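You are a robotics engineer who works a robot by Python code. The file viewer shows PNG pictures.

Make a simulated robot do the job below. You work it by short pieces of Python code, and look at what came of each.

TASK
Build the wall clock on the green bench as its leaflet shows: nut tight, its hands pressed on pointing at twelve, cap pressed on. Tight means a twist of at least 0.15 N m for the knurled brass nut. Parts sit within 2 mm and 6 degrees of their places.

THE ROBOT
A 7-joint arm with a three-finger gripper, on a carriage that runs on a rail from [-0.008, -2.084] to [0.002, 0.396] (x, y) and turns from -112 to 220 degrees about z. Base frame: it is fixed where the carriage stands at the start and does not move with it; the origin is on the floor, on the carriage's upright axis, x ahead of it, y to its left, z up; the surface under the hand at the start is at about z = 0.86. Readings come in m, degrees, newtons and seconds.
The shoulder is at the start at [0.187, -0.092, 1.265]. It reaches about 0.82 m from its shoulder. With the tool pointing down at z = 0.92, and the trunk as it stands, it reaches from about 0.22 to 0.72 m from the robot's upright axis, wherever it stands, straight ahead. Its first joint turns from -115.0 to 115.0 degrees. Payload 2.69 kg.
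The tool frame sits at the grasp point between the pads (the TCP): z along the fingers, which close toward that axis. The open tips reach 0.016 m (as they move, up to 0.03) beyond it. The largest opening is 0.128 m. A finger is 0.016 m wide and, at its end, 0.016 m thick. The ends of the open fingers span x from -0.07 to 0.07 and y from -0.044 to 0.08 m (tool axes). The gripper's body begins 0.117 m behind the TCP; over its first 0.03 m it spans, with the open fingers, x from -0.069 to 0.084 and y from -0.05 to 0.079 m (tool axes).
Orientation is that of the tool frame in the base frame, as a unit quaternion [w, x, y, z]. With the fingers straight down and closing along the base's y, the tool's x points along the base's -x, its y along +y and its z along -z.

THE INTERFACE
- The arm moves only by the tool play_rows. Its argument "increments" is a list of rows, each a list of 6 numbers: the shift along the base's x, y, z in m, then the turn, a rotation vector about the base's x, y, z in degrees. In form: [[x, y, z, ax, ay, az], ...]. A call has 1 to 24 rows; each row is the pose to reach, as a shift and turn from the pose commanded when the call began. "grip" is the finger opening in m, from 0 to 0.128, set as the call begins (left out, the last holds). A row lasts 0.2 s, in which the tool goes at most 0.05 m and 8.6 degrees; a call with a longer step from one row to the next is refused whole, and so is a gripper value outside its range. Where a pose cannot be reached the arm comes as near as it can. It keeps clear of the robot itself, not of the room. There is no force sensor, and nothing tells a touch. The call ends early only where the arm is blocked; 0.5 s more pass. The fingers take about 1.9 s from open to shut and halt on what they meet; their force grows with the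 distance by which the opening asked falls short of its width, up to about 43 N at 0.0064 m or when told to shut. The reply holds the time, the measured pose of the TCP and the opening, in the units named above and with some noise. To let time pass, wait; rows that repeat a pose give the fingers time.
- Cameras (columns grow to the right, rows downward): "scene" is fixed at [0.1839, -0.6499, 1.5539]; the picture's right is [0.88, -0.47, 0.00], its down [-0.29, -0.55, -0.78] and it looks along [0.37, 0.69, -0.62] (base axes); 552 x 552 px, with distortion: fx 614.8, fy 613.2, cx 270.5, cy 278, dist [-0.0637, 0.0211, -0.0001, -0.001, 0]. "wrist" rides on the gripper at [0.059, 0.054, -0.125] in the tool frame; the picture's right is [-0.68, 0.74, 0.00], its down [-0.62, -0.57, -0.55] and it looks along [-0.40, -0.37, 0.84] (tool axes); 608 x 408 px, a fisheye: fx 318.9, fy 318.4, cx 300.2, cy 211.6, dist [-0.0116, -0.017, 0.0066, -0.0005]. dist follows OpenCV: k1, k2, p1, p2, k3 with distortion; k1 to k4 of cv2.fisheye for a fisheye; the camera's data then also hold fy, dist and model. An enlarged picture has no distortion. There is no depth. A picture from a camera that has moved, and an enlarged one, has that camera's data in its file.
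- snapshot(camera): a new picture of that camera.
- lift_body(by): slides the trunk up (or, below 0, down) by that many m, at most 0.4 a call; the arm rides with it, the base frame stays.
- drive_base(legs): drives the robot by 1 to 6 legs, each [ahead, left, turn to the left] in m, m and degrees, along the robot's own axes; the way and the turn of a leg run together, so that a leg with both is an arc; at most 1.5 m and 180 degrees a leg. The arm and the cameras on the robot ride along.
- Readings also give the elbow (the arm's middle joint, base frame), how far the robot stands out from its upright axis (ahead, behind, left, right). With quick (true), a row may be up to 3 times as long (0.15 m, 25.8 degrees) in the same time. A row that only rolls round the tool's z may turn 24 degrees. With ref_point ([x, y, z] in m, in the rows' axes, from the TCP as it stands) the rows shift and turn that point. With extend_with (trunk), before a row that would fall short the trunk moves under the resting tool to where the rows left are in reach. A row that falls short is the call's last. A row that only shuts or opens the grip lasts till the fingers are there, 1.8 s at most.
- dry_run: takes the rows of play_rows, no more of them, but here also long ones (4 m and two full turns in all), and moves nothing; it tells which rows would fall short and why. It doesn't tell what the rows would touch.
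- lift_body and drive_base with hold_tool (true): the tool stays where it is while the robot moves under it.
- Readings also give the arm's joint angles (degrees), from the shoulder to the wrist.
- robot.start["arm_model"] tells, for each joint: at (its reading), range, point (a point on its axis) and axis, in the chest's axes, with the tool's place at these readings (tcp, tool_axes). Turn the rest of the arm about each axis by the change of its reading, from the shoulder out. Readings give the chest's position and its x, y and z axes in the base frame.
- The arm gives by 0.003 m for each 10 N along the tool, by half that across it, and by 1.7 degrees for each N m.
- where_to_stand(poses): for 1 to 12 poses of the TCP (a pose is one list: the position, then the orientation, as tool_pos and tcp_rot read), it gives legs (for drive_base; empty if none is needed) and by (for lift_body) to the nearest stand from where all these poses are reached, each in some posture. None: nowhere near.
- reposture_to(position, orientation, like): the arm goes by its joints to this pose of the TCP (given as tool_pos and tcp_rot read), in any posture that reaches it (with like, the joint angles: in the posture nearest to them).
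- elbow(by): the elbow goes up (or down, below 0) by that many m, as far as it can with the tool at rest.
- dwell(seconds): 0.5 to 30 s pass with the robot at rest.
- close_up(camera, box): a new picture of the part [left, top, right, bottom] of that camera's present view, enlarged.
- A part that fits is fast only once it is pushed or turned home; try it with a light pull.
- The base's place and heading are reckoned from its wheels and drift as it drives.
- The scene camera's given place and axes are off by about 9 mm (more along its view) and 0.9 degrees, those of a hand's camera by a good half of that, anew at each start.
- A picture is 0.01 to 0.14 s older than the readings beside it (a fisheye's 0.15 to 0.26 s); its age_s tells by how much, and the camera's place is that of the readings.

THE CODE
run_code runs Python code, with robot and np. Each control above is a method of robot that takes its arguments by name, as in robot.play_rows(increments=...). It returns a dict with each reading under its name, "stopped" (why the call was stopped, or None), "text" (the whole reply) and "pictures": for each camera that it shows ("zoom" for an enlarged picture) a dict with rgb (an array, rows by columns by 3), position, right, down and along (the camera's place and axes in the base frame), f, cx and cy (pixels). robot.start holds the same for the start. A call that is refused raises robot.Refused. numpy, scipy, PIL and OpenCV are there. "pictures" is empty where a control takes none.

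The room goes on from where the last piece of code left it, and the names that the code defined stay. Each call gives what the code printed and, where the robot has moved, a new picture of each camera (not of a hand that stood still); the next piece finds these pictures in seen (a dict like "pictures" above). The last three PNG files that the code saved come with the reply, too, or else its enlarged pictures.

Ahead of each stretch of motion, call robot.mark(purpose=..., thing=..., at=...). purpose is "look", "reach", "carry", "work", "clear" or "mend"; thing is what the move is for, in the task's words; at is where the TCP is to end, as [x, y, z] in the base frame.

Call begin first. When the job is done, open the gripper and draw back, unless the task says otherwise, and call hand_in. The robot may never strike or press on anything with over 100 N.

Request:
begin()

```text
The code runs in /workdir/runs/start0.
time_s: 0.0
tool_pos: [0.5537, -0.2695, 1.2196]
tcp_rot: [0.001, 0.0, 1.0, 0.0]
width: 0.128
joint angles: [35.9, -10.1, 29.6, 73.3, -27.4, 92.1, -53.2]
elbow: [0.3433, -0.1641, 1.5161]
trunk travel left (down, up): [-0.902, 0.088]
robot x, y, heading: [-0.0025, 0.0018, -0.0]
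stands out: [0.634, 0.218, 0.606, 2.295]
chest position: [-0.0, 0.0002, 1.2845]
chest axes: [[1.0, 0.0, 0.0], [0.0, 1.0, 0.0], [0.0, 0.0, 1.0]]
at 0 s; pictures: scene, wrist
```

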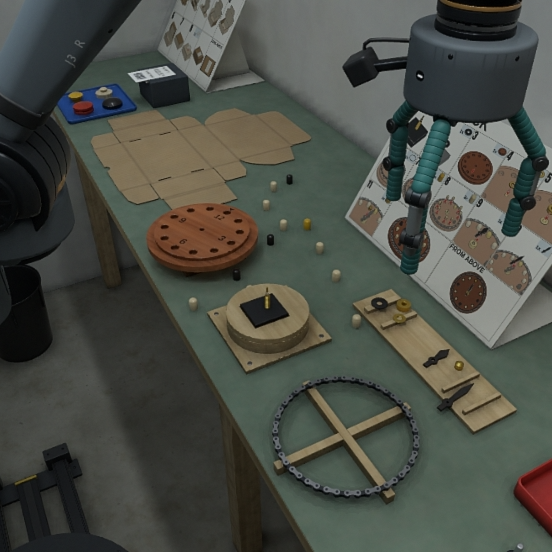

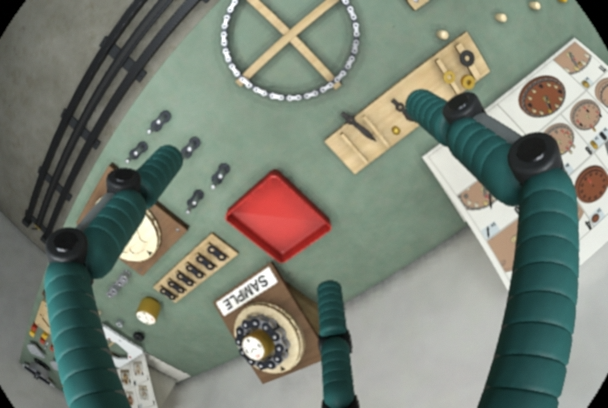

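```python
print(robot.start.keys())
print(robot.start['arm_model'])
print(robot.start['text'])
for k,p in robot.start['pictures'].items():
    print(k,{a:b for a,b in p.items() if a!='rgb'})
from PIL import Image
def cu(cam,box,name):
    r=robot.close_up(camera=cam,box=box)
    p=r['pictures']['zoom']
    print(p['rgb'].shape,{a:b for a,b in p.items() if a!='rgb'})
    Image.fromarray(p['rgb']).save(name+'.png')
    return p
z1=cu('scene',[340,110,552,350],'leaf')
z2=cu('scene',[340,270,530,445],'tray')
z3=cu('scene',[135,165,350,380],'dial')
```

```text
dict_keys(['stopped', 'text', 'time_s', 'tool_pos', 'tcp_rot', 'width', 'joint angles', 'elbow', 'trunk travel left (down, up)', 'robot x, y, heading', 'stands out', 'chest position', 'chest axes', 'pictures', 'arm_model'])
{'at': [35.89, -10.06, 29.59, 73.29, -27.39, 92.07, -53.23], 'range': [[-112.0, 112.0], [-135.0, 135.0], [-18.0, 155.0], [2.0, 147.0], [-164.0, 164.0], [-164.0, 164.0], [-172.0, 172.0]], 'point': [[0.06, 0.0, -0.1], [0.1872, -0.092, -0.02], [0.1872, -0.092, 0.0], [0.3423, -0.1672, 0.2324], [0.4148, -0.2023, 0.25], [0.5539, -0.2696, 0.2147], [0.5539, -0.2696, 0.1447]], 'axis': [[0.0, 0.0, -1.0], [0.0, 0.0, -1.0], [0.4358, 0.9001, 0.0], [0.4358, 0.9001, 0.0], [0.8774, -0.4248, -0.223], [0.6939, 0.5182, -0.4999], [0.0003, 0.0002, -1.0]], 'slides': [False, False, False, False, False, False, False], 'tcp': [0.554, -0.2695, -0.0653], 'tool_axes': [[-1.0, 0.0003, -0.0003], [0.0003, 1.0, 0.0002], [0.0003, 0.0002, -1.0]]}
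time_s: 0.0
tool_pos: [0.5537, -0.2695, 1.2196]
tcp_rot: [0.001, 0.0, 1.0, 0.0]
width: 0.128
joint angles: [35.9, -10.1, 29.6, 73.3, -27.4, 92.1, -53.2]
elbow: [0.3433, -0.1641, 1.5161]
trunk travel left (down, up): [-0.902, 0.088]
robot x, y, heading: [-0.0025, 0.0018, -0.0]
stands out: [0.634, 0.218, 0.606, 2.295]
chest position: [-0.0, 0.0002, 1.2845]
chest axes: [[1.0, 0.0, 0.0], [0.0, 1.0, 0.0], [0.0, 0.0, 1.0]]
scene {'position': array([ 0.1839, -0.6499,  1.5539]), 'right': array([ 0.8837, -0.468 ,  0.    ]), 'down': array([-0.29  , -0.5476, -0.7849]), 'along': array([ 0.3674,  0.6936, -0.6196]), 'f': 614.8, 'cx': 270.5, 'cy': 278.0, 'fy': 613.2, 'dist': array([-0.0637,  0.0211, -0.0001, -0.001 ,  0.    ]), 'model': 'radial', 'age_s': 0.065}
wrist {'position': array([ 0.4958, -0.2143,  1.3437]), 'right': array([ 0.6761,  0.7368, -0.0017]), 'down': array([ 0.617 , -0.565 ,  0.5478]), 'along': array([ 0.4026, -0.3714, -0.8366]), 'f': 318.9, 'cx': 300.2, 'cy': 211.6, 'fy': 318.4, 'dist': array([-0.0116, -0.017 ,  0.0066, -0.0005]), 'model': 'fisheye', 'age_s': 0.231}
(552, 552, 3) {'position': array([ 0.1839, -0.6499,  1.5539]), 'right': array([ 0.8837, -0.468 ,  0.    ]), 'down': array([-0.29  , -0.5476, -0.7849]), 'along': array([ 0.3674,  0.6936, -0.6196]), 'f': 1386.2, 'cx': -103.1, 'cy': 386.6, 'age_s': 0.065}
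(552, 552, 3) {'position': array([ 0.1839, -0.6499,  1.5539]), 'right': array([ 0.8837, -0.468 ,  0.    ]), 'down': array([-0.29  , -0.5476, -0.7849]), 'along': array([ 0.3674,  0.6936, -0.6196]), 'f': 1746.3, 'cx': -197.8, 'cy': 45.7, 'age_s': 0.065}
(552, 552, 3) {'position': array([ 0.1839, -0.6499,  1.5539]), 'right': array([ 0.8837, -0.468 ,  0.    ]), 'down': array([-0.29  , -0.5476, -0.7849]), 'along': array([ 0.3674,  0.6936, -0.6196]), 'f': 1567.3, 'cx': 347.6, 'cy': 290.1, 'age_s': 0.065}
at 0 s; pictures: leaf.png, tray.png, dial.png
```

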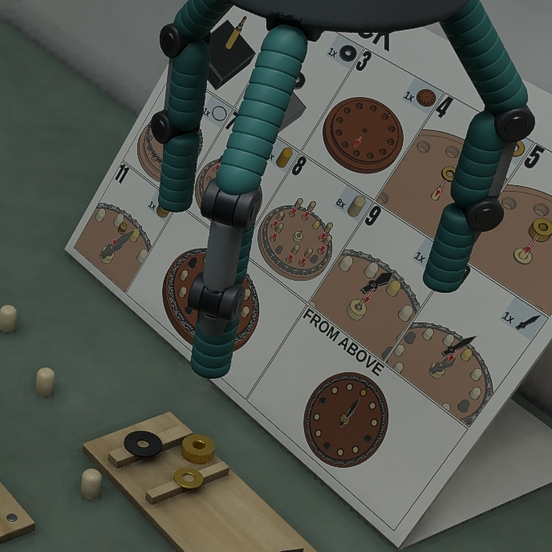

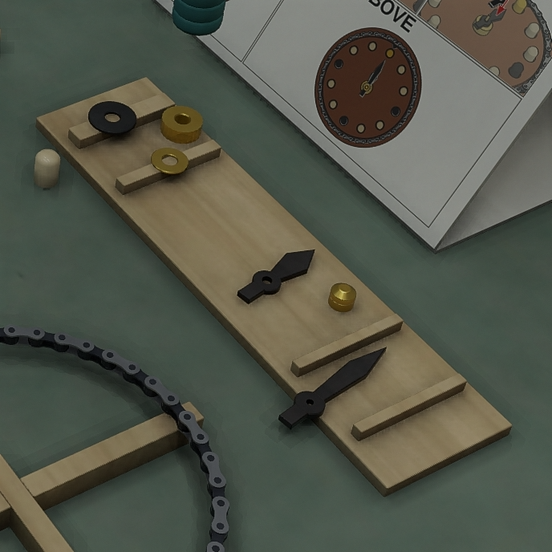

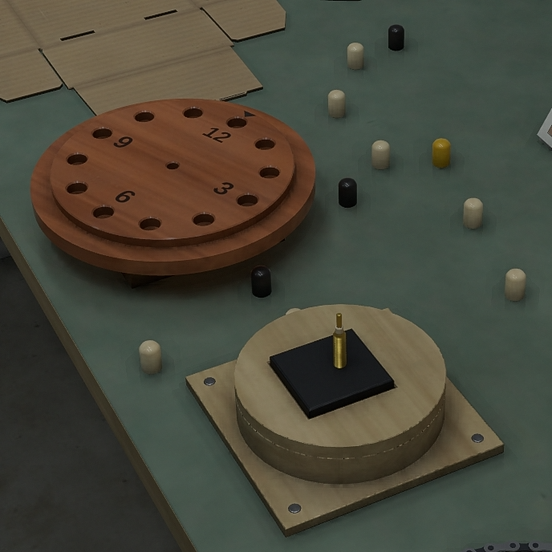

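```python
z1=cu('wrist',[420,20,608,300],'a')
z2=cu('scene',[430,120,552,242],'b')
z3=cu('scene',[345,110,467,232],'c')
```

```text
(608, 608, 3) {'position': array([ 0.4958, -0.2143,  1.3437]), 'right': array([ 0.6761,  0.7368, -0.0017]), 'down': array([ 0.617 , -0.565 ,  0.5478]), 'along': array([ 0.4026, -0.3714, -0.8366]), 'f': 233.5, 'cx': 107.0, 'cy': 500.6, 'age_s': 0.231}
(552, 552, 3) {'position': array([ 0.1839, -0.6499,  1.5539]), 'right': array([ 0.8837, -0.468 ,  0.    ]), 'down': array([-0.29  , -0.5476, -0.7849]), 'along': array([ 0.3674,  0.6936, -0.6196]), 'f': 2687.9, 'cx': -701.3, 'cy': 707.6, 'age_s': 0.065}
(552, 552, 3) {'position': array([ 0.1839, -0.6499,  1.5539]), 'right': array([ 0.8837, -0.468 ,  0.    ]), 'down': array([-0.29  , -0.5476, -0.7849]), 'along': array([ 0.3674,  0.6936, -0.6196]), 'f': 2731.8, 'cx': -331.9, 'cy': 757.0, 'age_s': 0.065}
at 0 s; pictures: a.png, b.png, c.png
```

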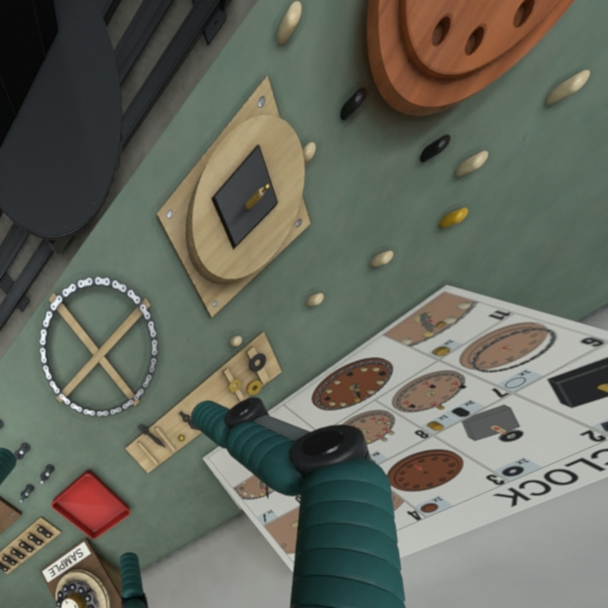

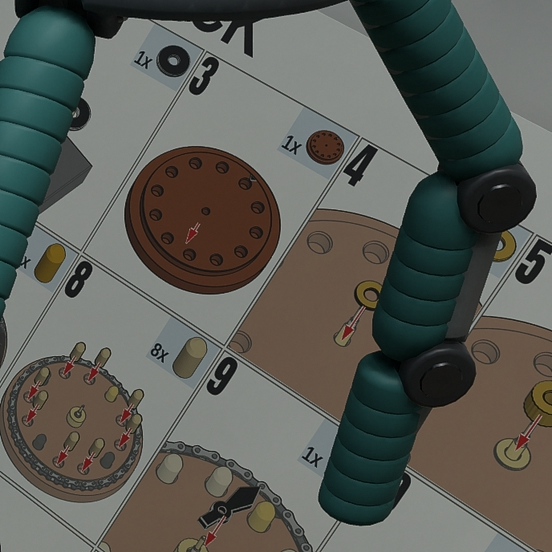

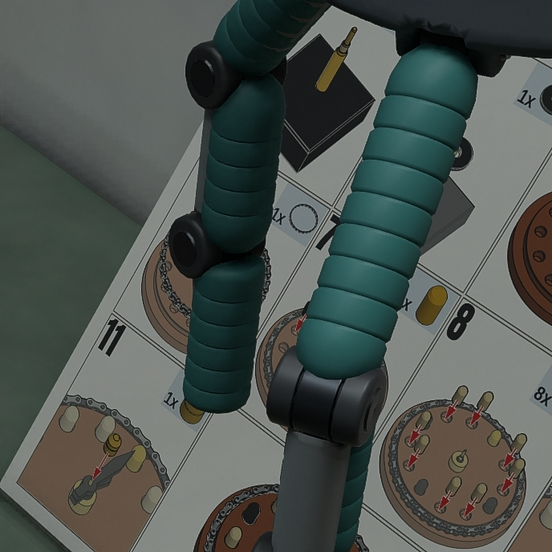

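```python
lib = r'''
import numpy as np, cv2, pickle, os
from PIL import Image, ImageDraw
from scipy.spatial.transform import Rotation as Rot
from scipy.optimize import least_squares
np.set_printoptions(precision=4,suppress=True,linewidth=160)
def camR(p):
    M=np.array([p['right'],p['down'],p['along']],float).T
    U,_,Vt=np.linalg.svd(M); return U@Vt
def norm_pts(p,uv):
    uv=np.atleast_2d(np.array(uv,float))
    K=np.array([[p['f'],0,p['cx']],[0,p.get('fy',p['f']),p['cy']],[0,0,1]])
    m=p.get('model')
    if m=='radial':
        n=cv2.undistortPoints(uv[:,None],K,np.array(p['dist']))[:,0]
    elif m=='fisheye':
        n=cv2.fisheye.undistortPoints(uv[:,None],K,np.array(p['dist']))[:,0]
    else:
        n=(uv-[p['cx'],p['cy']])/p['f']
    return np.c_[n,np.ones(len(n))]
def rays(p,uv):
    d=norm_pts(p,uv)@camR(p).T
    return d/np.linalg.norm(d,axis=1)[:,None]
def onz(p,uv,z):
    d=rays(p,uv); o=np.array(p['position'])
    X=o+d*((z-o[2])/d[:,2])[:,None]
    return X if np.ndim(uv)>1 else X[0]
def proj(p,X):
    X1=np.atleast_2d(np.array(X,float))
    c=(X1-p['position'])@camR(p)
    m=p.get('model')
    x=c[:,0]/c[:,2]; y=c[:,1]/c[:,2]
    if m=='radial':
        k1,k2,p1,p2,k3=p['dist']; r2=x*x+y*y; s=1+k1*r2+k2*r2**2+k3*r2**3
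        x,y=x*s+2*p1*x*y+p2*(r2+2*x*x), y*s+p1*(r2+2*y*y)+2*p2*x*y
    elif m=='fisheye':
        k=p['dist']; rr=np.hypot(c[:,0],c[:,1]); t=np.arctan2(rr,c[:,2])
        td=t*(1+k[0]*t**2+k[1]*t**4+k[2]*t**6+k[3]*t**8)
        x=c[:,0]/np.maximum(rr,1e-12)*td; y=c[:,1]/np.maximum(rr,1e-12)*td
    uv=np.c_[p['f']*x+p['cx'],p.get('fy',p['f'])*y+p['cy']]
    return uv if np.ndim(X)>1 else uv[0]
def tri(obs):
    A=np.zeros((3,3));b=np.zeros(3);L=[]
    for p,uv in obs:
        d=rays(p,uv)[0];o=np.array(p['position']);M=np.eye(3)-np.outer(d,d);A+=M;b+=M@o;L.append((M,o))
    X=np.linalg.solve(A,b)
    return X,np.array([np.linalg.norm(M@(X-o)) for M,o in L])
def q2R(q): return Rot.from_quat([q[1],q[2],q[3],q[0]]).as_matrix()
def R2q(R):
    q=Rot.from_matrix(R).as_quat(); return [q[3],q[0],q[1],q[2]]
def save(a,name,gain=1.0):
    a=a['rgb'] if isinstance(a,dict) else a
    if gain!=1: a=np.clip(a.astype(float)*gain,0,255).astype(np.uint8)
    Image.fromarray(a).save(name+'.png')
'''
open('lib.py','w').write(lib); exec(lib)
PICS={}
def cu(cam,box,name=None,gain=1.0):
    r=robot.close_up(camera=cam,box=[float(b) for b in box])
    p=dict(r['pictures']['zoom']); p['cam']=cam
    if name:
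        PICS[name]=p; save(p,name,gain)
    return p
def cuc(cam,u,v,s,name=None,gain=1.0):
    return cu(cam,[u-s/2,v-s/2,u+s/2,v+s/2],name,gain)
S0=robot.start['pictures']['scene']; W0=robot.start['pictures']['wrist']
cuc('scene',203,238,120,'s_dial',1.5)
cuc('scene',269,322,130,'s_jig',1.5)
cuc('scene',385,312,70,'s_wash',1.5)
for n,uv in dict(jig=(268,330),dial=(203,250),ring=(346,450),tray=(400,330),tray2=(470,400)).items(): print(n,onz(S0,uv,0.86))
```

```text
jig [0.5269 0.0064 0.86  ]
dial [0.5209 0.2654 0.86  ]
ring [ 0.5096 -0.2529  0.86  ]
tray [ 0.7192 -0.0959  0.86  ]
tray2 [ 0.7184 -0.2659  0.86  ]
at 0 s; pictures: s_dial.png, s_jig.png, s_wash.png
```

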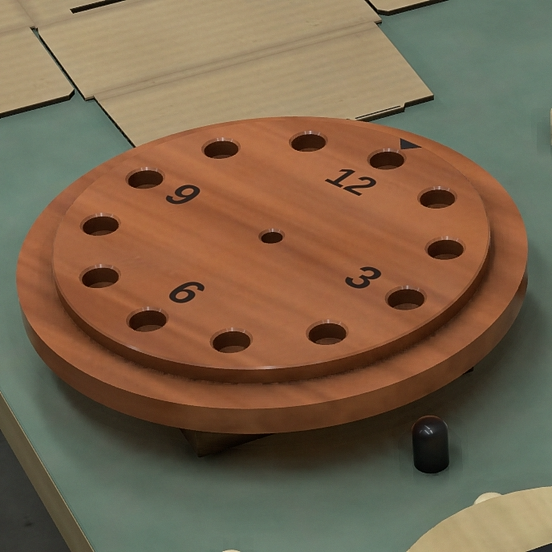

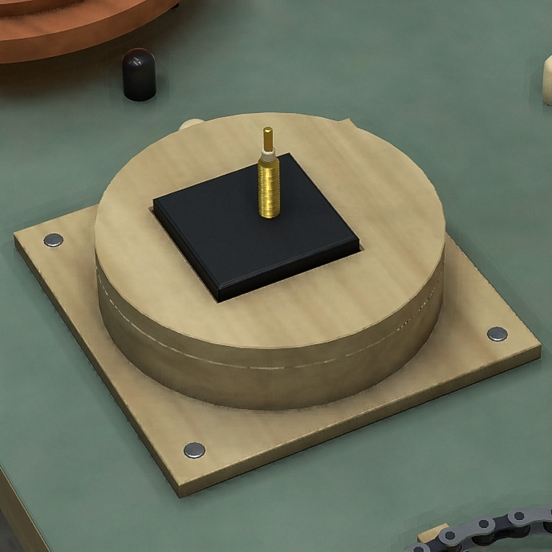

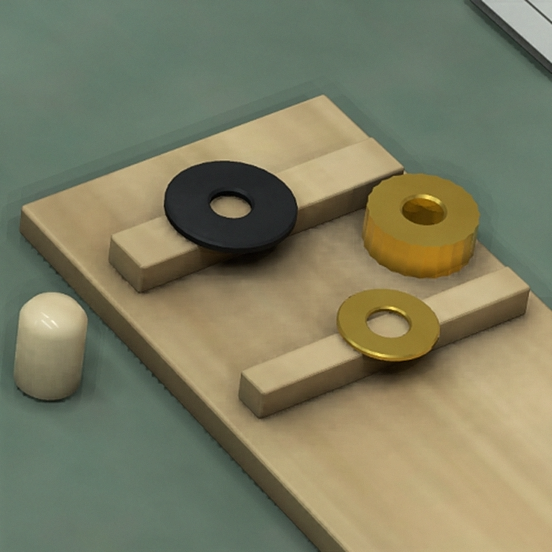

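```python
cuc('scene',452,380,85,'s_hands',1.5)
cuc('scene',346,440,165,'s_ring',1.5)
cuc('scene',470,285,92,'s_above',1.7)
```

```text
at 0 s; pictures: s_hands.png, s_ring.png, s_above.png
```

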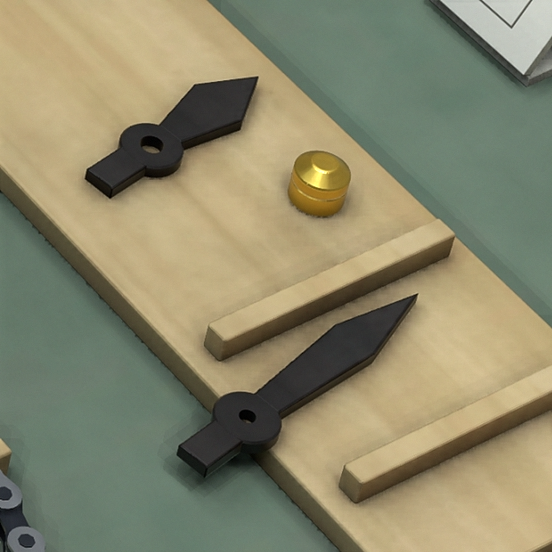

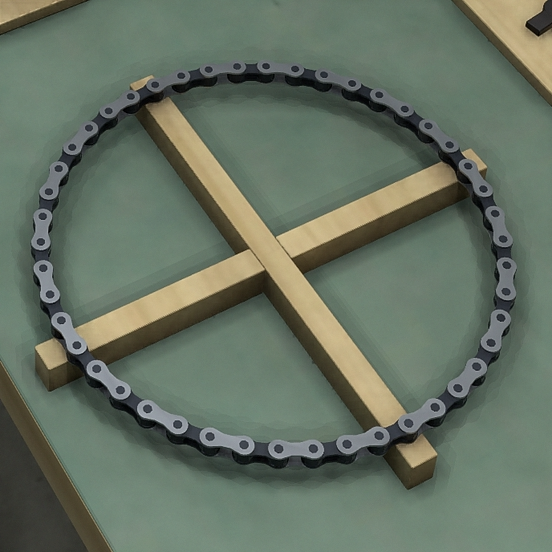

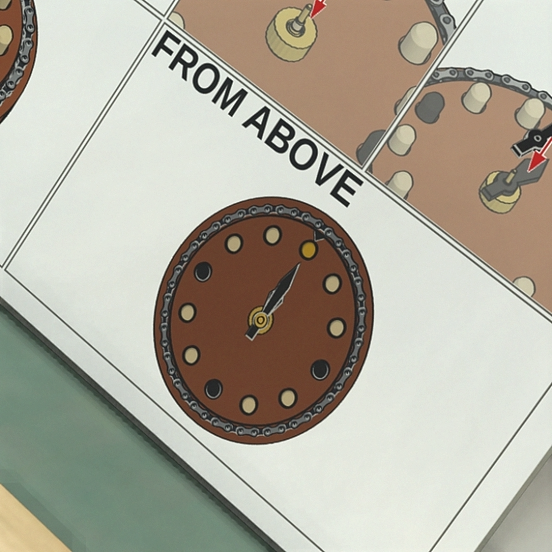

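```python
cuc('wrist',570,90,76,'w_l1')
cuc('wrist',575,140,66,'w_l2')
cuc('scene',495,255,92,'s_l3',1.7)
```

```text
at 0 s; pictures: w_l1.png, w_l2.png, s_l3.png
```

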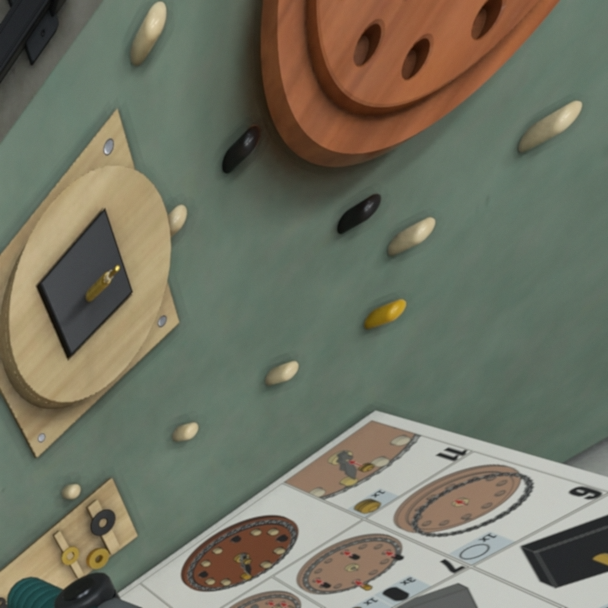

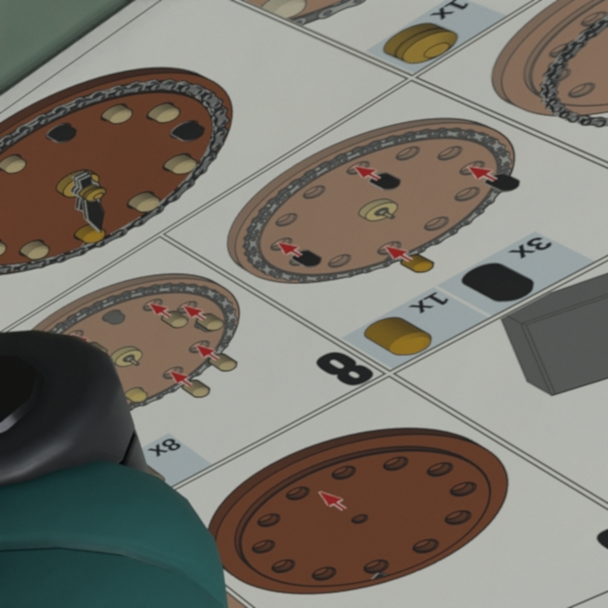

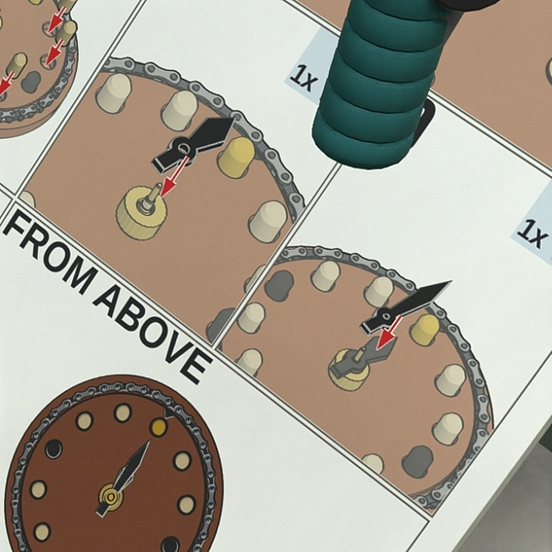

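```python
r=robot.snapshot(camera='wrist'); print(r['text']); 
rs=[robot.snapshot(camera='wrist') for i in range(8)]
for r in rs: print(r['tool_pos'],r['tcp_rot'],r['joint angles'],r['width'],r['robot x, y, heading'],r['pictures']['wrist']['position'],r['pictures']['wrist']['along'],r['time_s'])
cuc('wrist',458,68,54,'w_wash')
cuc('wrist',375,125,90,'w_hands')
cuc('wrist',290,40,150,'w_ring')
```

```text
taken
Traceback (most recent call last):
  File "code6", line 3, in <module>
    for r in rs: print(r['tool_pos'],r['tcp_rot'],r['joint angles'],r['width'],r['robot x, y, heading'],r['pictures']['wrist']['position'],r['pictures']['wrist']['along'],r['time_s'])
                       ~^^^^^^^^^^^^
KeyError: 'tool_pos'
at 0 s; pictures: none, as the robot has not moved
```

```python
print(rs[0].keys())
for r in rs: print(r['pictures']['wrist']['position'],r['pictures']['wrist']['along'],r['pictures']['wrist']['right'],r['pictures']['wrist']['age_s'])
cuc('wrist',458,68,54,'w_wash')
cuc('wrist',375,125,90,'w_hands')
cuc('wrist',290,40,150,'w_ring')
```

```text
dict_keys(['stopped', 'text', 'taken', 'pictures'])
[ 0.4958 -0.2143  1.3437] [ 0.4026 -0.3714 -0.8366] [ 0.6761  0.7368 -0.0017] 0.231
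[ 0.4958 -0.2143  1.3437] [ 0.4026 -0.3714 -0.8366] [ 0.6761  0.7368 -0.0017] 0.231
[ 0.4958 -0.2143  1.3437] [ 0.4026 -0.3714 -0.8366] [ 0.6761  0.7368 -0.0017] 0.231
[ 0.4958 -0.2143  1.3437] [ 0.4026 -0.3714 -0.8366] [ 0.6761  0.7368 -0.0017] 0.231
[ 0.4958 -0.2143  1.3437] [ 0.4026 -0.3714 -0.8366] [ 0.6761  0.7368 -0.0017] 0.231
[ 0.4958 -0.2143  1.3437] [ 0.4026 -0.3714 -0.8366] [ 0.6761  0.7368 -0.0017] 0.231
[ 0.4958 -0.2143  1.3437] [ 0.4026 -0.3714 -0.8366] [ 0.6761  0.7368 -0.0017] 0.231
[ 0.4958 -0.2143  1.3437] [ 0.4026 -0.3714 -0.8366] [ 0.6761  0.7368 -0.0017] 0.231
Traceback (most recent call last):
  File "code7", line 5, in <module>
    cuc('wrist',290,40,150,'w_ring')
    ~~~^^^^^^^^^^^^^^^^^^^^^^^^^^^^^
  File "code3", line 66, in cuc
    return cu(cam,[u-s/2,v-s/2,u+s/2,v+s/2],name,gain)
  File "code3", line 60, in cu
    r=robot.close_up(camera=cam,box=[float(b) for b in box])
Refused: -35.0 is not a number from 0 to 408
at 0 s; pictures: w_wash.png, w_hands.png
```

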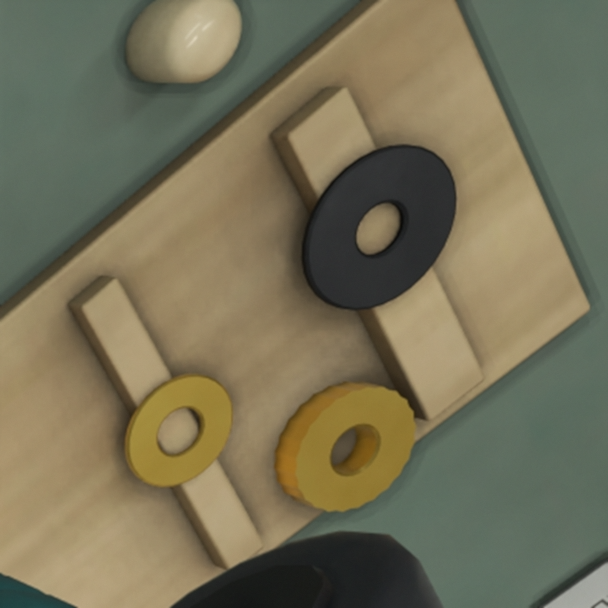

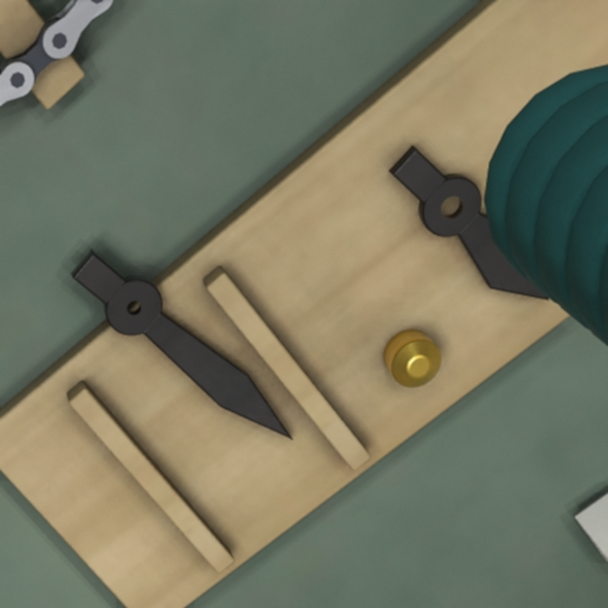

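```python
P=PICS
cor={'rub':(('s_wash',(231,203)),('w_wash',(381,227))),
'bw':(('s_wash',(388,322)),('w_wash',(180,430))),
'nut':(('s_wash',(424,207)),('w_wash',(356,450))),
'trayc1':(('s_wash',(323,95)),('w_wash',(590,310))),
'hourhub':(('s_hands',(151,144)),('w_hands',(451,206))),
'minhub':(('s_hands',(247,415)),('w_hands',(134,307))),
'mintip':(('s_hands',(417,294)),('w_hands',(291,438))),
'cap':(('s_hands',(321,161)),('w_hands',(417,365))),
'shaft':(('s_jig',(267.5,128)),('w_l1',(117,268))),
'screwA':(('s_jig',(53,239)),('w_l1',(108,147))),
'screwB':(('s_jig',(497,333)),('w_l1',(41,438))),
}
for k,v in cor.items():
    X,e=tri([(P[n],uv) for n,uv in v]); print(k,X,e*1000)
pegs={'gold':(307,229),'k1':(289,184),'k2':(270,244),'k3':(236,279),'c1':(274,191),'c2':(266,209),'c3':(283,229),'c4':(320,252),'c5':(336,280),'c6':(356,326),'c7':(193,308)}
for k,uv in pegs.items(): print(k,onz(S0,uv,0.86))
for X in ([0.72,-0.1,0.89],[0.70,-0.1,0.89],[0.70,-0.22,0.89],[0.72,0.35,0.89]):
    r=robot.dry_run(increments=[list(np.array(X)-robot.start['tool_pos'])+[0,0,0]]); print(X,r['text'])
```

```text
rub [ 0.6869 -0.0539  0.9006] [12.4031 12.4031]
bw [ 0.6974 -0.0945  0.8938] [12.7075 12.7075]
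nut [ 0.724  -0.0709  0.8957] [13.0492 13.0492]
trayc1 [ 0.7323 -0.0261  0.8913] [12.7932 12.7932]
hourhub [ 0.6942 -0.1855  0.8805] [12.7608 12.7608]
minhub [ 0.6618 -0.2588  0.877 ] [12.3146 12.3146]
mintip [ 0.7203 -0.2492  0.8749] [12.9691 12.9691]
cap [ 0.7209 -0.2133  0.8858] [12.828 12.828]
shaft [ 0.5087 -0.0115  0.9754] [7.4216 7.4216]
screwA [0.4489 0.0485 0.9011] [6.8327 6.8327]
screwB [ 0.5707 -0.0672  0.8929] [10.1943 10.1943]
gold [0.736  0.2343 0.86  ]
k1 [0.7936 0.4117 0.86  ]
k2 [0.6449 0.2226 0.86  ]
k3 [0.5385 0.1536 0.86  ]
c1 [0.7487 0.3999 0.86  ]
c2 [0.698  0.3411 0.86  ]
c3 [0.693  0.2571 0.86  ]
c4 [0.7175 0.1538 0.86  ]
c5 [0.6977 0.066  0.86  ]
c6 [ 0.6604 -0.0535  0.86  ]
c7 [0.4387 0.1155 0.86  ]
[0.72, -0.1, 0.89] every row is in reach
[0.7, -0.1, 0.89] every row is in reach
[0.7, -0.22, 0.89] would fall short: row 1 (row 1: the arm can't take that pose from this posture; short by 0.012 m and 0.0 degrees; the last pose is in reach with the trunk moved by -0.05 m; with extend_with the robot looks for a place from which the rows are in reach)
[0.72, 0.35, 0.89] would fall short: row 1 (row 1: the arm can't take that pose from this posture; short by 0.119 m and 0.0 degrees; no clear posture reaches the last pose from here; it does with the tool turned by [21.0, -21.0, 0.0] degrees about the base axes; with extend_with the robot looks for a place from which the rows are in reach)
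at 0 s; pictures: scene, wrist
```

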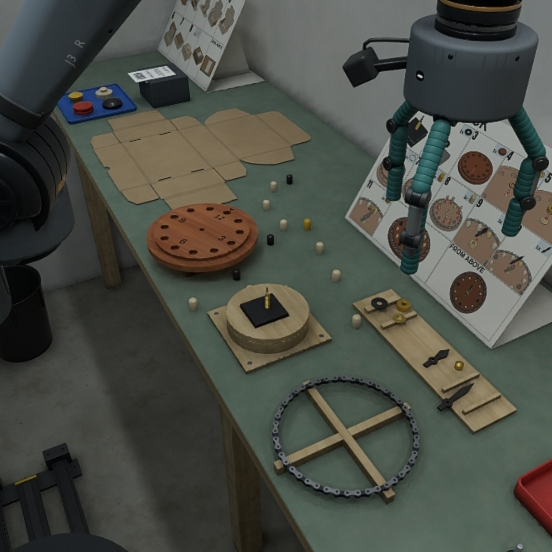

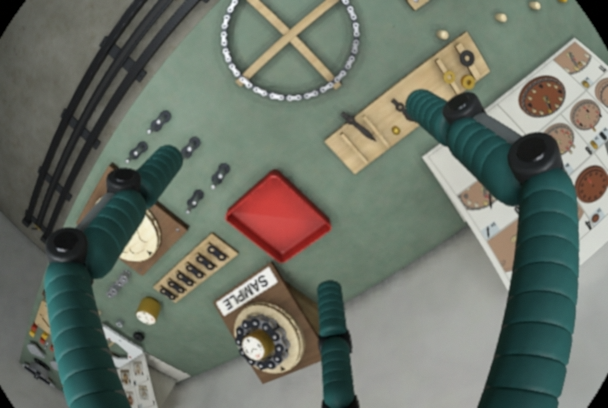

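```python
cuc('scene',405,230,92,'s_f12',1.8)
cuc('scene',505,200,92,'s_f3',1.8)
cu('scene',[335,0,552,130],'s_body',1.8)
```

```text
at 0 s; pictures: s_f12.png, s_f3.png, s_body.png
```

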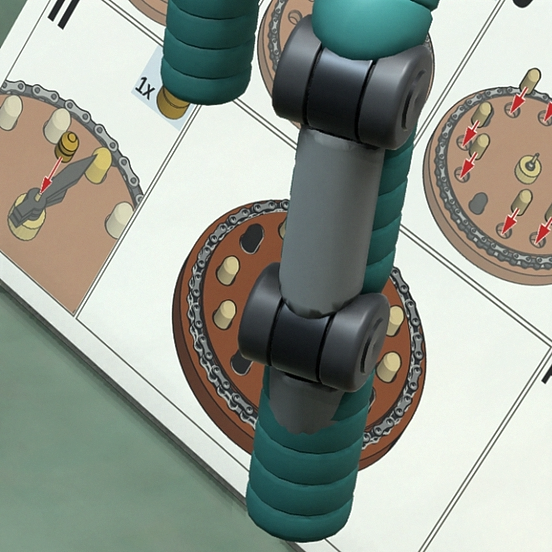

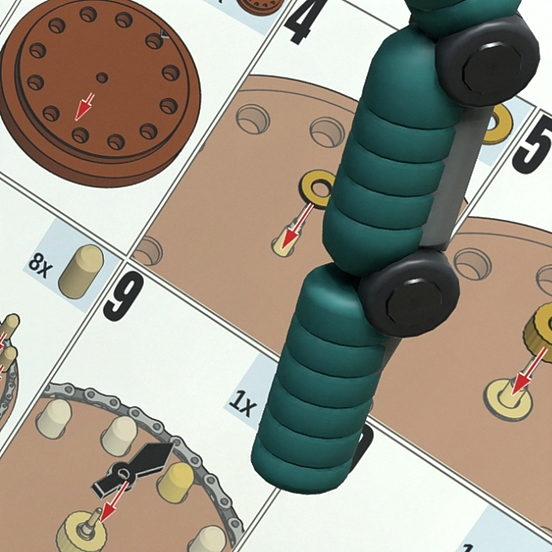

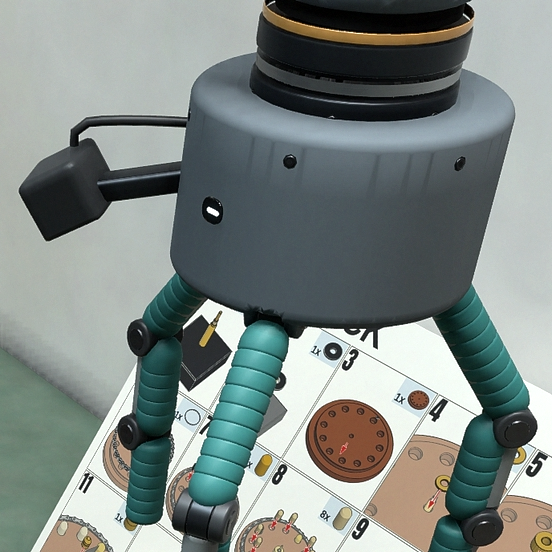

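```python
cuc('wrist',440,115,100,'w_f1',1.5)
cuc('wrist',150,170,100,'w_f2',1.5)
cuc('wrist',335,325,100,'w_f3',1.5)
```

```text
at 0 s; pictures: w_f1.png, w_f2.png, w_f3.png
```

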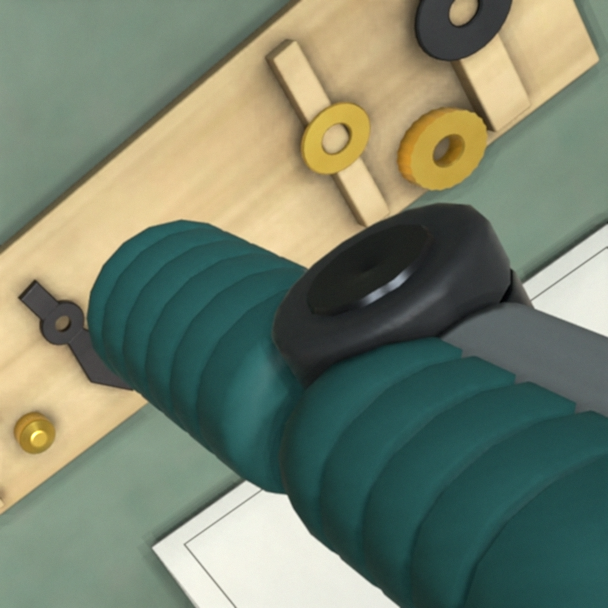

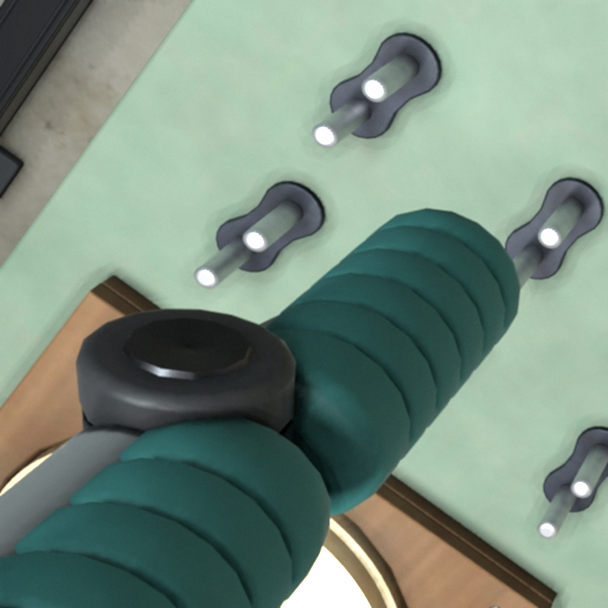

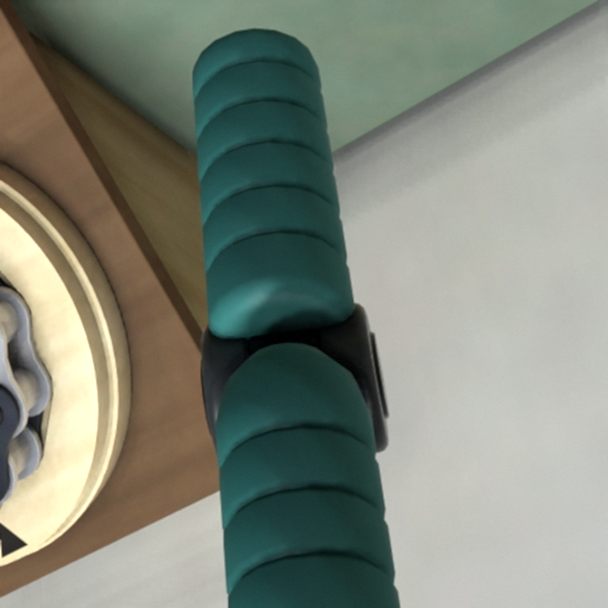

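```python
import time
cu('wrist',[215,0,365,150],'w_ring')
cu('scene',[235,165,345,285],'s_pegs',1.5)
cu('scene',[337,195,440,300],'s_leafc',1.3)
print(os.cpu_count())
```

```text
2
at 0 s; pictures: w_ring.png, s_pegs.png, s_leafc.png
```

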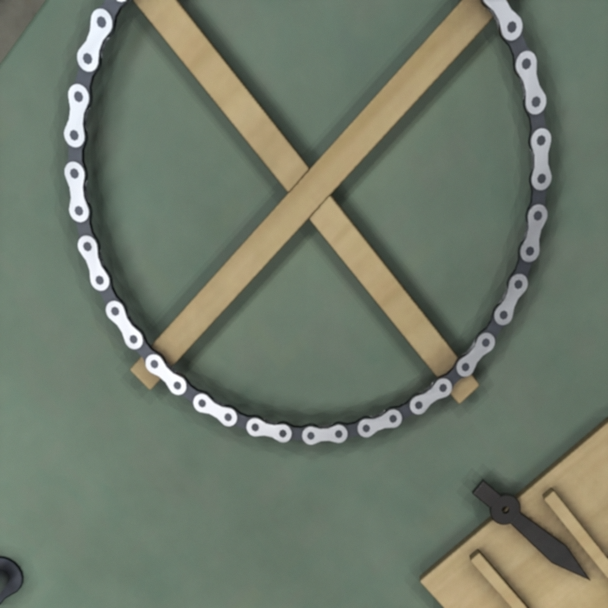

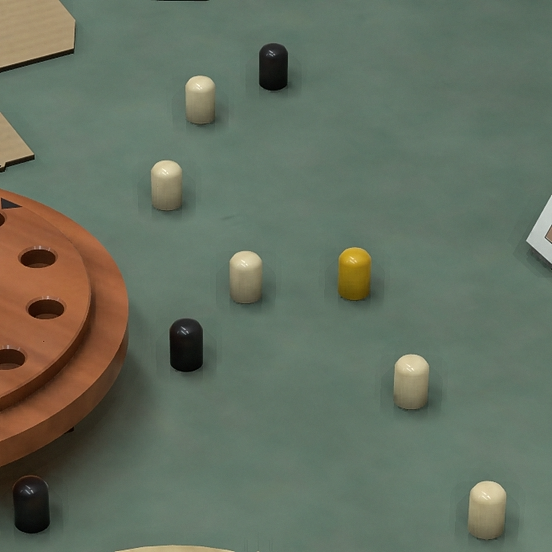

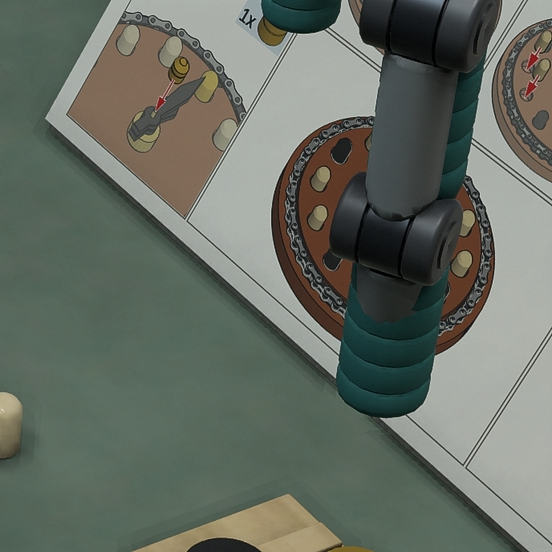

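```python
r=robot.dry_run(increments=[[0,0,-0.01,0,0,0]]); print({k:v for k,v in r.items() if k!='pictures'}, r['pictures'].keys())
print({k:v for k,v in rs[0].items() if k!='pictures'})
print(seen['wrist']['position'],seen['wrist']['along'],seen['wrist']['age_s'])
print([a for a in dir(robot) if not a.startswith('_')])
lib2=r'''
from scipy.ndimage import map_coordinates, gaussian_filter
def expm(w): return Rot.from_rotvec(w).as_matrix()
def circ(c,r,n=72,R=None):
    a=np.linspace(0,2*np.pi,n,endpoint=False)
    L=np.c_[r*np.cos(a),r*np.sin(a),0*a]
    if R is not None: L=L@R.T
    return L+np.asarray(c,float)
def hull_edges(uv):
    idx=cv2.convexHull(np.ascontiguousarray(uv-uv.mean(0),dtype=np.float32),returnPoints=False)[:,0]
    H=uv[idx]; D=np.roll(H,-1,0)-H; L=np.linalg.norm(D,axis=1); k=L>1e-6
    H=H[k];D=D[k];L=L[k]
    N=np.c_[D[:,1],-D[:,0]]/L[:,None]
    if np.sum(((H-H.mean(0))*N))<0: N=-N
    return H,D,L,N
def hull_dist(uv,pts):
    H,D,L,N=hull_edges(uv)
    return (pts@N.T-(H*N).sum(1)).max(1)
def hull_samples(uv,step):
    H,D,L,N=hull_edges(uv); s=np.r_[0,np.cumsum(L)]
    t=np.arange(0,s[-1],step); i=np.minimum(np.searchsorted(s,t,side='right')-1,len(L)-1)
    return H[i]+D[i]*((t-s[i])/L[i])[:,None],N[i]
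def smooth_img(p,sig=1.0):
    k='_sm%g'%sig
    if k not in p: p[k]=gaussian_filter(p['rgb'].astype(np.float32),(sig,sig,0))
    return p[k]
def find_edges(p,pts,N,w=6,thr=3.0,mode=None,sig=1.0):
    im=smooth_img(p,sig); h,wd=im.shape[:2]
    s=np.arange(-w,w+0.01,0.5); T=np.c_[-N[:,1],N[:,0]]
    prof=0
    for o in (-1.5,0,1.5):
        Q=pts[:,None,:]+s[None,:,None]*N[:,None,:]+o*T[:,None,:]
        prof=prof+np.stack([map_coordinates(im[...,c],[Q[...,1],Q[...,0]],order=1,mode='nearest') for c in range(3)],-1)/3
    g=(prof[:,2:]-prof[:,:-2])
    if mode is None: G=np.linalg.norm(g,axis=2)/np.sqrt(3)
    else: G=g@np.array(mode,float)
    Gw=G*(1-0.3*(s[1:-1]/w)**2)
    j=Gw.argmax(1); ok=(j>0)&(j<G.shape[1]-1); j=np.clip(j,1,G.shape[1]-2); ar=np.arange(len(j))
    a,b,c=G[ar,j-1],G[ar,j],G[ar,j+1]
    den=a-2*b+c; d=np.where(den<-1e-6,0.5*(a-c)/np.minimum(den,-1e-6),0); d=np.clip(d,-1,1)
    E=pts+N*(s[1:-1][j]+0.5*d)[:,None]
    ok&=(b>thr)&(pts[:,0]>w)&(pts[:,1]>w)&(pts[:,0]<wd-w-1)&(pts[:,1]<h-w-1)
    return E,ok
def solve(PV,groups,free,iters=12,verbose=False,cov=False):
    free=[n for n in free]; off={};n=0
    for k in free: off[k]=n; n+=len(PV[k])
    gs=[g for g in groups if any(k in off for k in g['deps'])]
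    def rho(g,r):
        c=g.get('c')
        return (r**2).sum()*g.get('wt',1) if c is None else (c*c*np.log1p((r/c)**2)).sum()*g.get('wt',1)
    lam=1e-6
    for it in range(iters):
        A=np.zeros((n,n));b=np.zeros(n);cost=0
        for g in gs:
            r=g['f'](PV); cost+=rho(g,r)
            if len(r)==0: continue
            w=(np.ones(len(r)) if g.get('c') is None else 1/(1+(r/g['c'])**2))*g.get('wt',1)
            cols=[];ix=[]
            for k in g['deps']:
                if k not in off: continue
                v=PV[k]
                for i in range(len(v)):
                    o=v[i]; v[i]=o+1e-6; cols.append((g['f'](PV)-r)/1e-6); v[i]=o; ix.append(off[k]+i)
            J=np.array(cols).T
            A[np.ix_(ix,ix)]+=J.T@(J*w[:,None]); b[ix]+=J.T@(w*r)
        old={k:PV[k].copy() for k in free}
        for t in range(8):
            dx=-np.linalg.solve(A+lam*np.diag(np.diag(A))+1e-3*np.eye(n),b)
            for k in free: PV[k]=old[k]+dx[off[k]:off[k]+len(old[k])]
            c2=sum(rho(g,g['f'](PV)) for g in gs)
            if c2<=cost: lam=max(lam/10,1e-10); break
            lam*=20
        else:
            PV.update(old); c2=cost; break
        if verbose: print(it,cost,c2)
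        if cost-c2<1e-4*cost: break
    if cov:
        C=np.linalg.inv(A+1e-3*np.eye(n)); sd=np.sqrt(np.diag(C))
        return c2,{k:sd[off[k]:off[k]+len(PV[k])] for k in free}
    return c2
'''
open('lib2.py','w').write(lib2); exec(lib2)
```

```text
{'stopped': None, 'text': 'every row is in reach', 'every row is in reach': ''} dict_keys([])
{'stopped': None, 'text': 'taken', 'taken': ''}
[ 0.4958 -0.2143  1.3437] [ 0.4026 -0.3714 -0.8366] 0.231
['Refused', 'start']
at 0 s; pictures: scene, wrist
```

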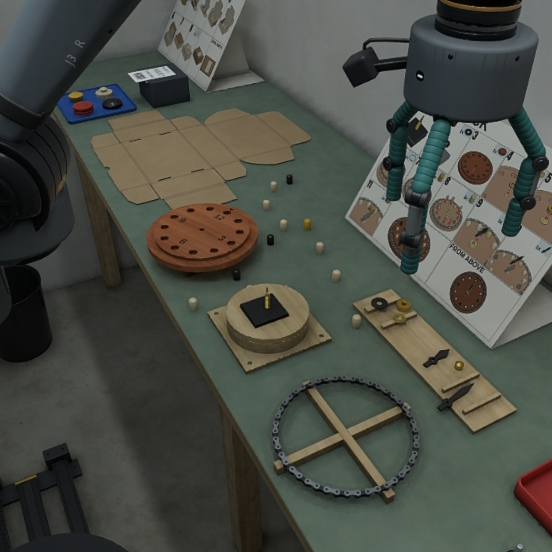

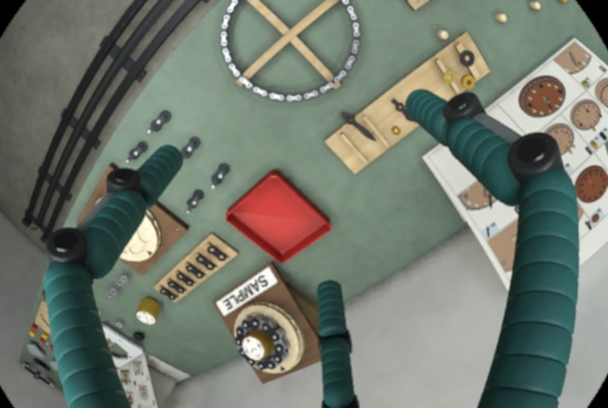

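```python
lib3=r'''
def toolpose(v,PV):
    V=VIEWS[v]; d=PV[v]
    return expm(d[:3])@V['R'], V['t']+d[3:]
def campose(p,PV):
    if p['cam']=='scene':
        d=PV['scene']; return expm(d[:3])@SR0, St0+d[3:]
    R,t=toolpose(p['view'],PV); d=PV['mount']
    return R@expm(d[:3])@MR0, t+R@(Mt0+d[3:])
def camdeps(p): return ['scene'] if p['cam']=='scene' else ['mount',p['view']]
def cp(p,PV=None):
    R,t=campose(p,PV or globals()['PV']); q=dict(p); q.update(position=t,right=R[:,0],down=R[:,1],along=R[:,2]); return q
def pj(p,X,PV):
    if p.get('model'): return proj(cp(p,PV),X)
    R,t=campose(p,PV); c=(np.asarray(X)-t)@R
    return c[...,:2]/np.maximum(c[...,2:3],1e-4)*p['f']+[p['cx'],p['cy']]
def g_point(p,name,uv,sig=1.5):
    uv=np.array(uv,float)
    return dict(f=lambda PV:(pj(p,PV[name][:3],PV)-uv)/sig,deps=camdeps(p)+[name],c=3,tag=('pt',name))
def g_prior(name,mu,sig):
    mu=np.array(mu,float); sig=np.array(sig,float)
    return dict(f=lambda PV:(PV[name]-mu)/sig,deps=[name],tag=('prior',name))
def g_sil(p,shape,pts,sig=1.0,neff=12,tag=None):
    fn,deps=shape; pts=np.array(pts,float)
    return dict(f=lambda PV:hull_dist(pj(p,fn(PV),PV),pts)/sig,deps=list(dict.fromkeys(camdeps(p)+deps)),c=1.5,wt=min(1,neff/max(len(pts),1)),tag=tag,pts=pts,p=p,shape=shape)
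FANG=np.radians([90,210,330])
def finger_local(i,rho,ztip,tilt,rad=0.008,rc=0.002,L=0.028):
    e=np.array([np.cos(FANG[i]),np.sin(FANG[i]),0]); ez=np.array([0,0,1.])
    a=np.cos(tilt)*ez-np.sin(tilt)*e; e2=np.cos(tilt)*e+np.sin(tilt)*ez
    R=np.c_[e2,np.cross(a,e2),a]; c=rho*e+ztip*ez
    pts=[circ(c-a*L,rad,40,R)]
    for th in (0,30,60,90):
        th=np.radians(th); pts.append(circ(c-a*rc*(1-np.sin(th)),rad-rc*(1-np.cos(th)),40,R))
    return np.vstack(pts)
def sh_finger(i,v,key):
    def fn(PV):
        R,t=toolpose(v,PV); f=PV[key]; s=PV['fshape']
        return finger_local(i,f[0],f[1],f[2],s[0],s[1])@R.T+t
    return fn,[v,key,'fshape']
def auto_sil(p,shape,w=5,step=5,thr=3,mode=None,keep=None,sig=1.0,neff=12,tag=None):
    uv=pj(p,shape[0](PV),PV); pts,N=hull_samples(uv,step)
    h,wd=p['rgb'].shape[:2]; k=(pts[:,0]>0)&(pts[:,1]>0)&(pts[:,0]<wd)&(pts[:,1]<h); pts=pts[k];N=N[k]
    if len(pts)==0: return None
    E,ok=find_edges(p,pts,N,w,thr,mode)
    if keep is not None: ok&=keep(pts,N)
    if ok.sum()<3: return None
    return g_sil(p,shape,E[ok],sig,neff,tag)
def overlay(p,name,shapes=(),groups=(),pts=(),gain=1.3,scale=1.5):
    im=np.clip(p['rgb']*float(gain),0,255).astype(np.uint8); im=cv2.resize(im,None,fx=scale,fy=scale,interpolation=cv2.INTER_CUBIC)
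    S=lambda a:np.round(np.clip((np.asarray(a)+0.5)*scale-0.5,-1e5,1e5)*16).astype(np.int32)
    for s in shapes:
        X=s[0](PV) if isinstance(s,tuple) else s
        H=hull_edges(pj(p,X,PV))[0]; cv2.polylines(im,[S(H)],True,(255,0,255),1,cv2.LINE_AA,4)
    for g in groups:
        if g and g.get('p') is p:
            r=g['f'](PV)
            for e,rr in zip(g['pts'],r): cv2.circle(im,tuple(int(a) for a in S(e)),20,(0,255,255) if abs(rr)<1.5 else (255,0,0),-1,cv2.LINE_AA,4)
    for X in pts:
        u=S(pj(p,np.array(X),PV)); cv2.circle(im,(int(u[0]),int(u[1])),40,(255,255,0),1,cv2.LINE_AA,4)
    if name: Image.fromarray(im).save(name+'.png')
    return im
'''
open('lib3.py','w').write(lib3); exec(lib3)
SR0=camR(S0); St0=np.array(S0['position'])
R_=q2R(robot.start['tcp_rot']); t_=np.array(robot.start['tool_pos'])
MR0=R_.T@camR(W0); Mt0=R_.T@(W0['position']-t_); print(MR0.T,Mt0)
VIEWS={'v0':dict(R=R_,t=t_,r=robot.start)}
for p in PICS.values(): p['view']='v0'
PV={'scene':np.zeros(6),'mount':np.zeros(6),'v0':np.zeros(6),'fshape':np.array([0.008,0.002]),'f_v0':np.array([0.072,0.016,0.])}
cor.update({
'crossA':(('s_ring',(486,166)),('w_ring',(480,386))),
'crossB':(('s_ring',(477,149)),('w_ring',(470,372))),
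'leafc':(('s_leafc',(45,120)),('w_l1',(376,411))),
'minTail':(('s_hands',(177,446)),('w_hands',(93,252))),
'hourTail':(('s_hands',(85,170)),('w_hands',(413,147))),
})
del cor['crossA'],cor['crossB'],cor['trayc1']
GP=[]
for k,v in cor.items():
    PV[k]=tri([(P[n],uv) for n,uv in v])[0]
    for n,uv in v: GP.append(g_point(P[n],k,uv,2))
man={('s_f12',2):[(259,400),(252,450),(247,495),(366,420),(358,475),(353,505),(300,541),(265,531),(335,533)],
('s_f12',0):[(167,20),(163,65),(255,30),(251,70),(205,104),(175,97),(238,99)],
('s_f3',1):[(283,340),(268,392),(254,440),(383,360),(369,410),(352,458),(305,492),(268,480),(335,487)],
('w_f1',0):[(90,300),(130,232),(180,220),(235,238),(120,375),(170,422)],
('w_f2',2):[(330,272),(380,227),(425,209),(470,220),(510,255),(519,290),(470,380)],
('w_f3',1):[(193,80),(198,170),(250,29),(215,42),(295,39),(320,80),(333,170)]}
GF=[g_sil(P[n],sh_finger(i,'v0','f_v0'),pts,2,tag=(n,i)) for (n,i),pts in man.items()]
for g in GF: g['c']=None
GPR=[g_prior('scene',np.zeros(6),[0.012]*3+[0.008]*3),g_prior('mount',np.zeros(6),[0.008]*3+[0.005]*3),g_prior('f_v0',[0.072,0.016,0],[0.0005,0.0005,0.05]),g_prior('fshape',[0.008,0.002],[0.0003,0.002])]
for g in GP: g['c']=None
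c,sd=solve(PV,GP+GF+GPR,['scene','mount','f_v0','fshape']+list(cor),30,cov=True)
print(c)
for k in sd: print(k,PV[k],sd[k])
for g in GP+GF: print(g['tag'],g['f'](PV).round(1))
```

```text
[[-0.6761  0.7368  0.003 ]
 [-0.6181 -0.565  -0.5465]
 [-0.401  -0.3714  0.8374]] [ 0.0577  0.0552 -0.1242]
20.655627675870008
scene [-0.0041  0.0153  0.0055 -0.0052  0.0106 -0.0029] [0.0027 0.0022 0.0012 0.0024 0.0024 0.0027]
mount [-0.001  -0.0089  0.0039  0.0047 -0.0023 -0.0008] [0.0031 0.0026 0.0013 0.0006 0.0006 0.0013]
f_v0 [0.0721 0.016  0.0054] [0.0004 0.0005 0.009 ]
fshape [0.0079 0.0022] [0.0001 0.0011]
rub [ 0.6874 -0.0398  0.877 ] [0.002  0.0025 0.0037]
bw [ 0.6947 -0.0851  0.8762] [0.0019 0.0021 0.0034]
nut [ 0.7227 -0.0602  0.8768] [0.0022 0.0024 0.0036]
hourhub [ 0.6868 -0.181   0.8712] [0.0017 0.0014 0.0031]
minhub [ 0.6526 -0.2556  0.8711] [0.0014 0.0011 0.0029]
mintip [ 0.7103 -0.2461  0.8706] [0.0018 0.0012 0.003 ]
cap [ 0.7117 -0.2099  0.88  ] [0.0018 0.0013 0.003 ]
shaft [0.5043 0.0102 0.9466] [0.0015 0.0034 0.0037]
screwA [0.4414 0.0739 0.8683] [0.0015 0.004  0.0043]
screwB [ 0.5669 -0.0533  0.8684] [0.0023 0.0035 0.0048]
leafc [0.7942 0.2281 0.858 ] [0.0081 0.0117 0.0102]
minTail [ 0.6343 -0.2546  0.8701] [0.0013 0.0011 0.0029]
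hourTail [ 0.668  -0.1801  0.8709] [0.0016 0.0014 0.0031]
('pt', 'rub') [-0.3  0. ]
('pt', 'rub') [0.  0.2]
('pt', 'bw') [-0.1  0. ]
('pt', 'bw') [0.  0.1]
('pt', 'nut') [-0.1  0. ]
('pt', 'nut') [0. 0.]
('pt', 'hourhub') [-0.1  0. ]
('pt', 'hourhub') [0.  0.1]
('pt', 'minhub') [-0.2  0. ]
('pt', 'minhub') [0.  0.2]
('pt', 'mintip') [-0.1  0.1]
('pt', 'mintip') [0.1 0.2]
('pt', 'cap') [ 0.2 -0.1]
('pt', 'cap') [-0.1 -0.2]
('pt', 'shaft') [0.1 0. ]
('pt', 'shaft') [ 0.  -0.1]
('pt', 'screwA') [0. 0.]
('pt', 'screwA') [ 0.  -0.1]
('pt', 'screwB') [0.1 0. ]
('pt', 'screwB') [-0.  -0.2]
('pt', 'leafc') [0.2 0. ]
('pt', 'leafc') [-0.  -0.4]
('pt', 'minTail') [ 0.3 -0.1]
('pt', 'minTail') [-0.1 -0.3]
('pt', 'hourTail') [ 0.2 -0. ]
('pt', 'hourTail') [-0.  -0.2]
('s_f12', 2) [ 0.7  0.4 -0.4 -0.1  0.7  0.8 -0.1  0.3 -0.2]
('s_f12', 0) [ 0.1 -0.6 -0.8 -0.1 -0.7  0.2  0.5]
('s_f3', 1) [-0.   0.2  0.5  0.2  0.7 -0.5  0.   0.   0.1]
('w_f1', 0) [-1.4  1.7 -0.5 -0.7 -0.9  0.2]
('w_f2', 2) [ 0.2  0.  -0.  -0.4  0.3 -0.3  0.8]
('w_f3', 1) [-0.1  0.3  0.4 -0.  -0.2 -0.1 -0.5]
at 0 s; pictures: none, as the robot has not moved
```

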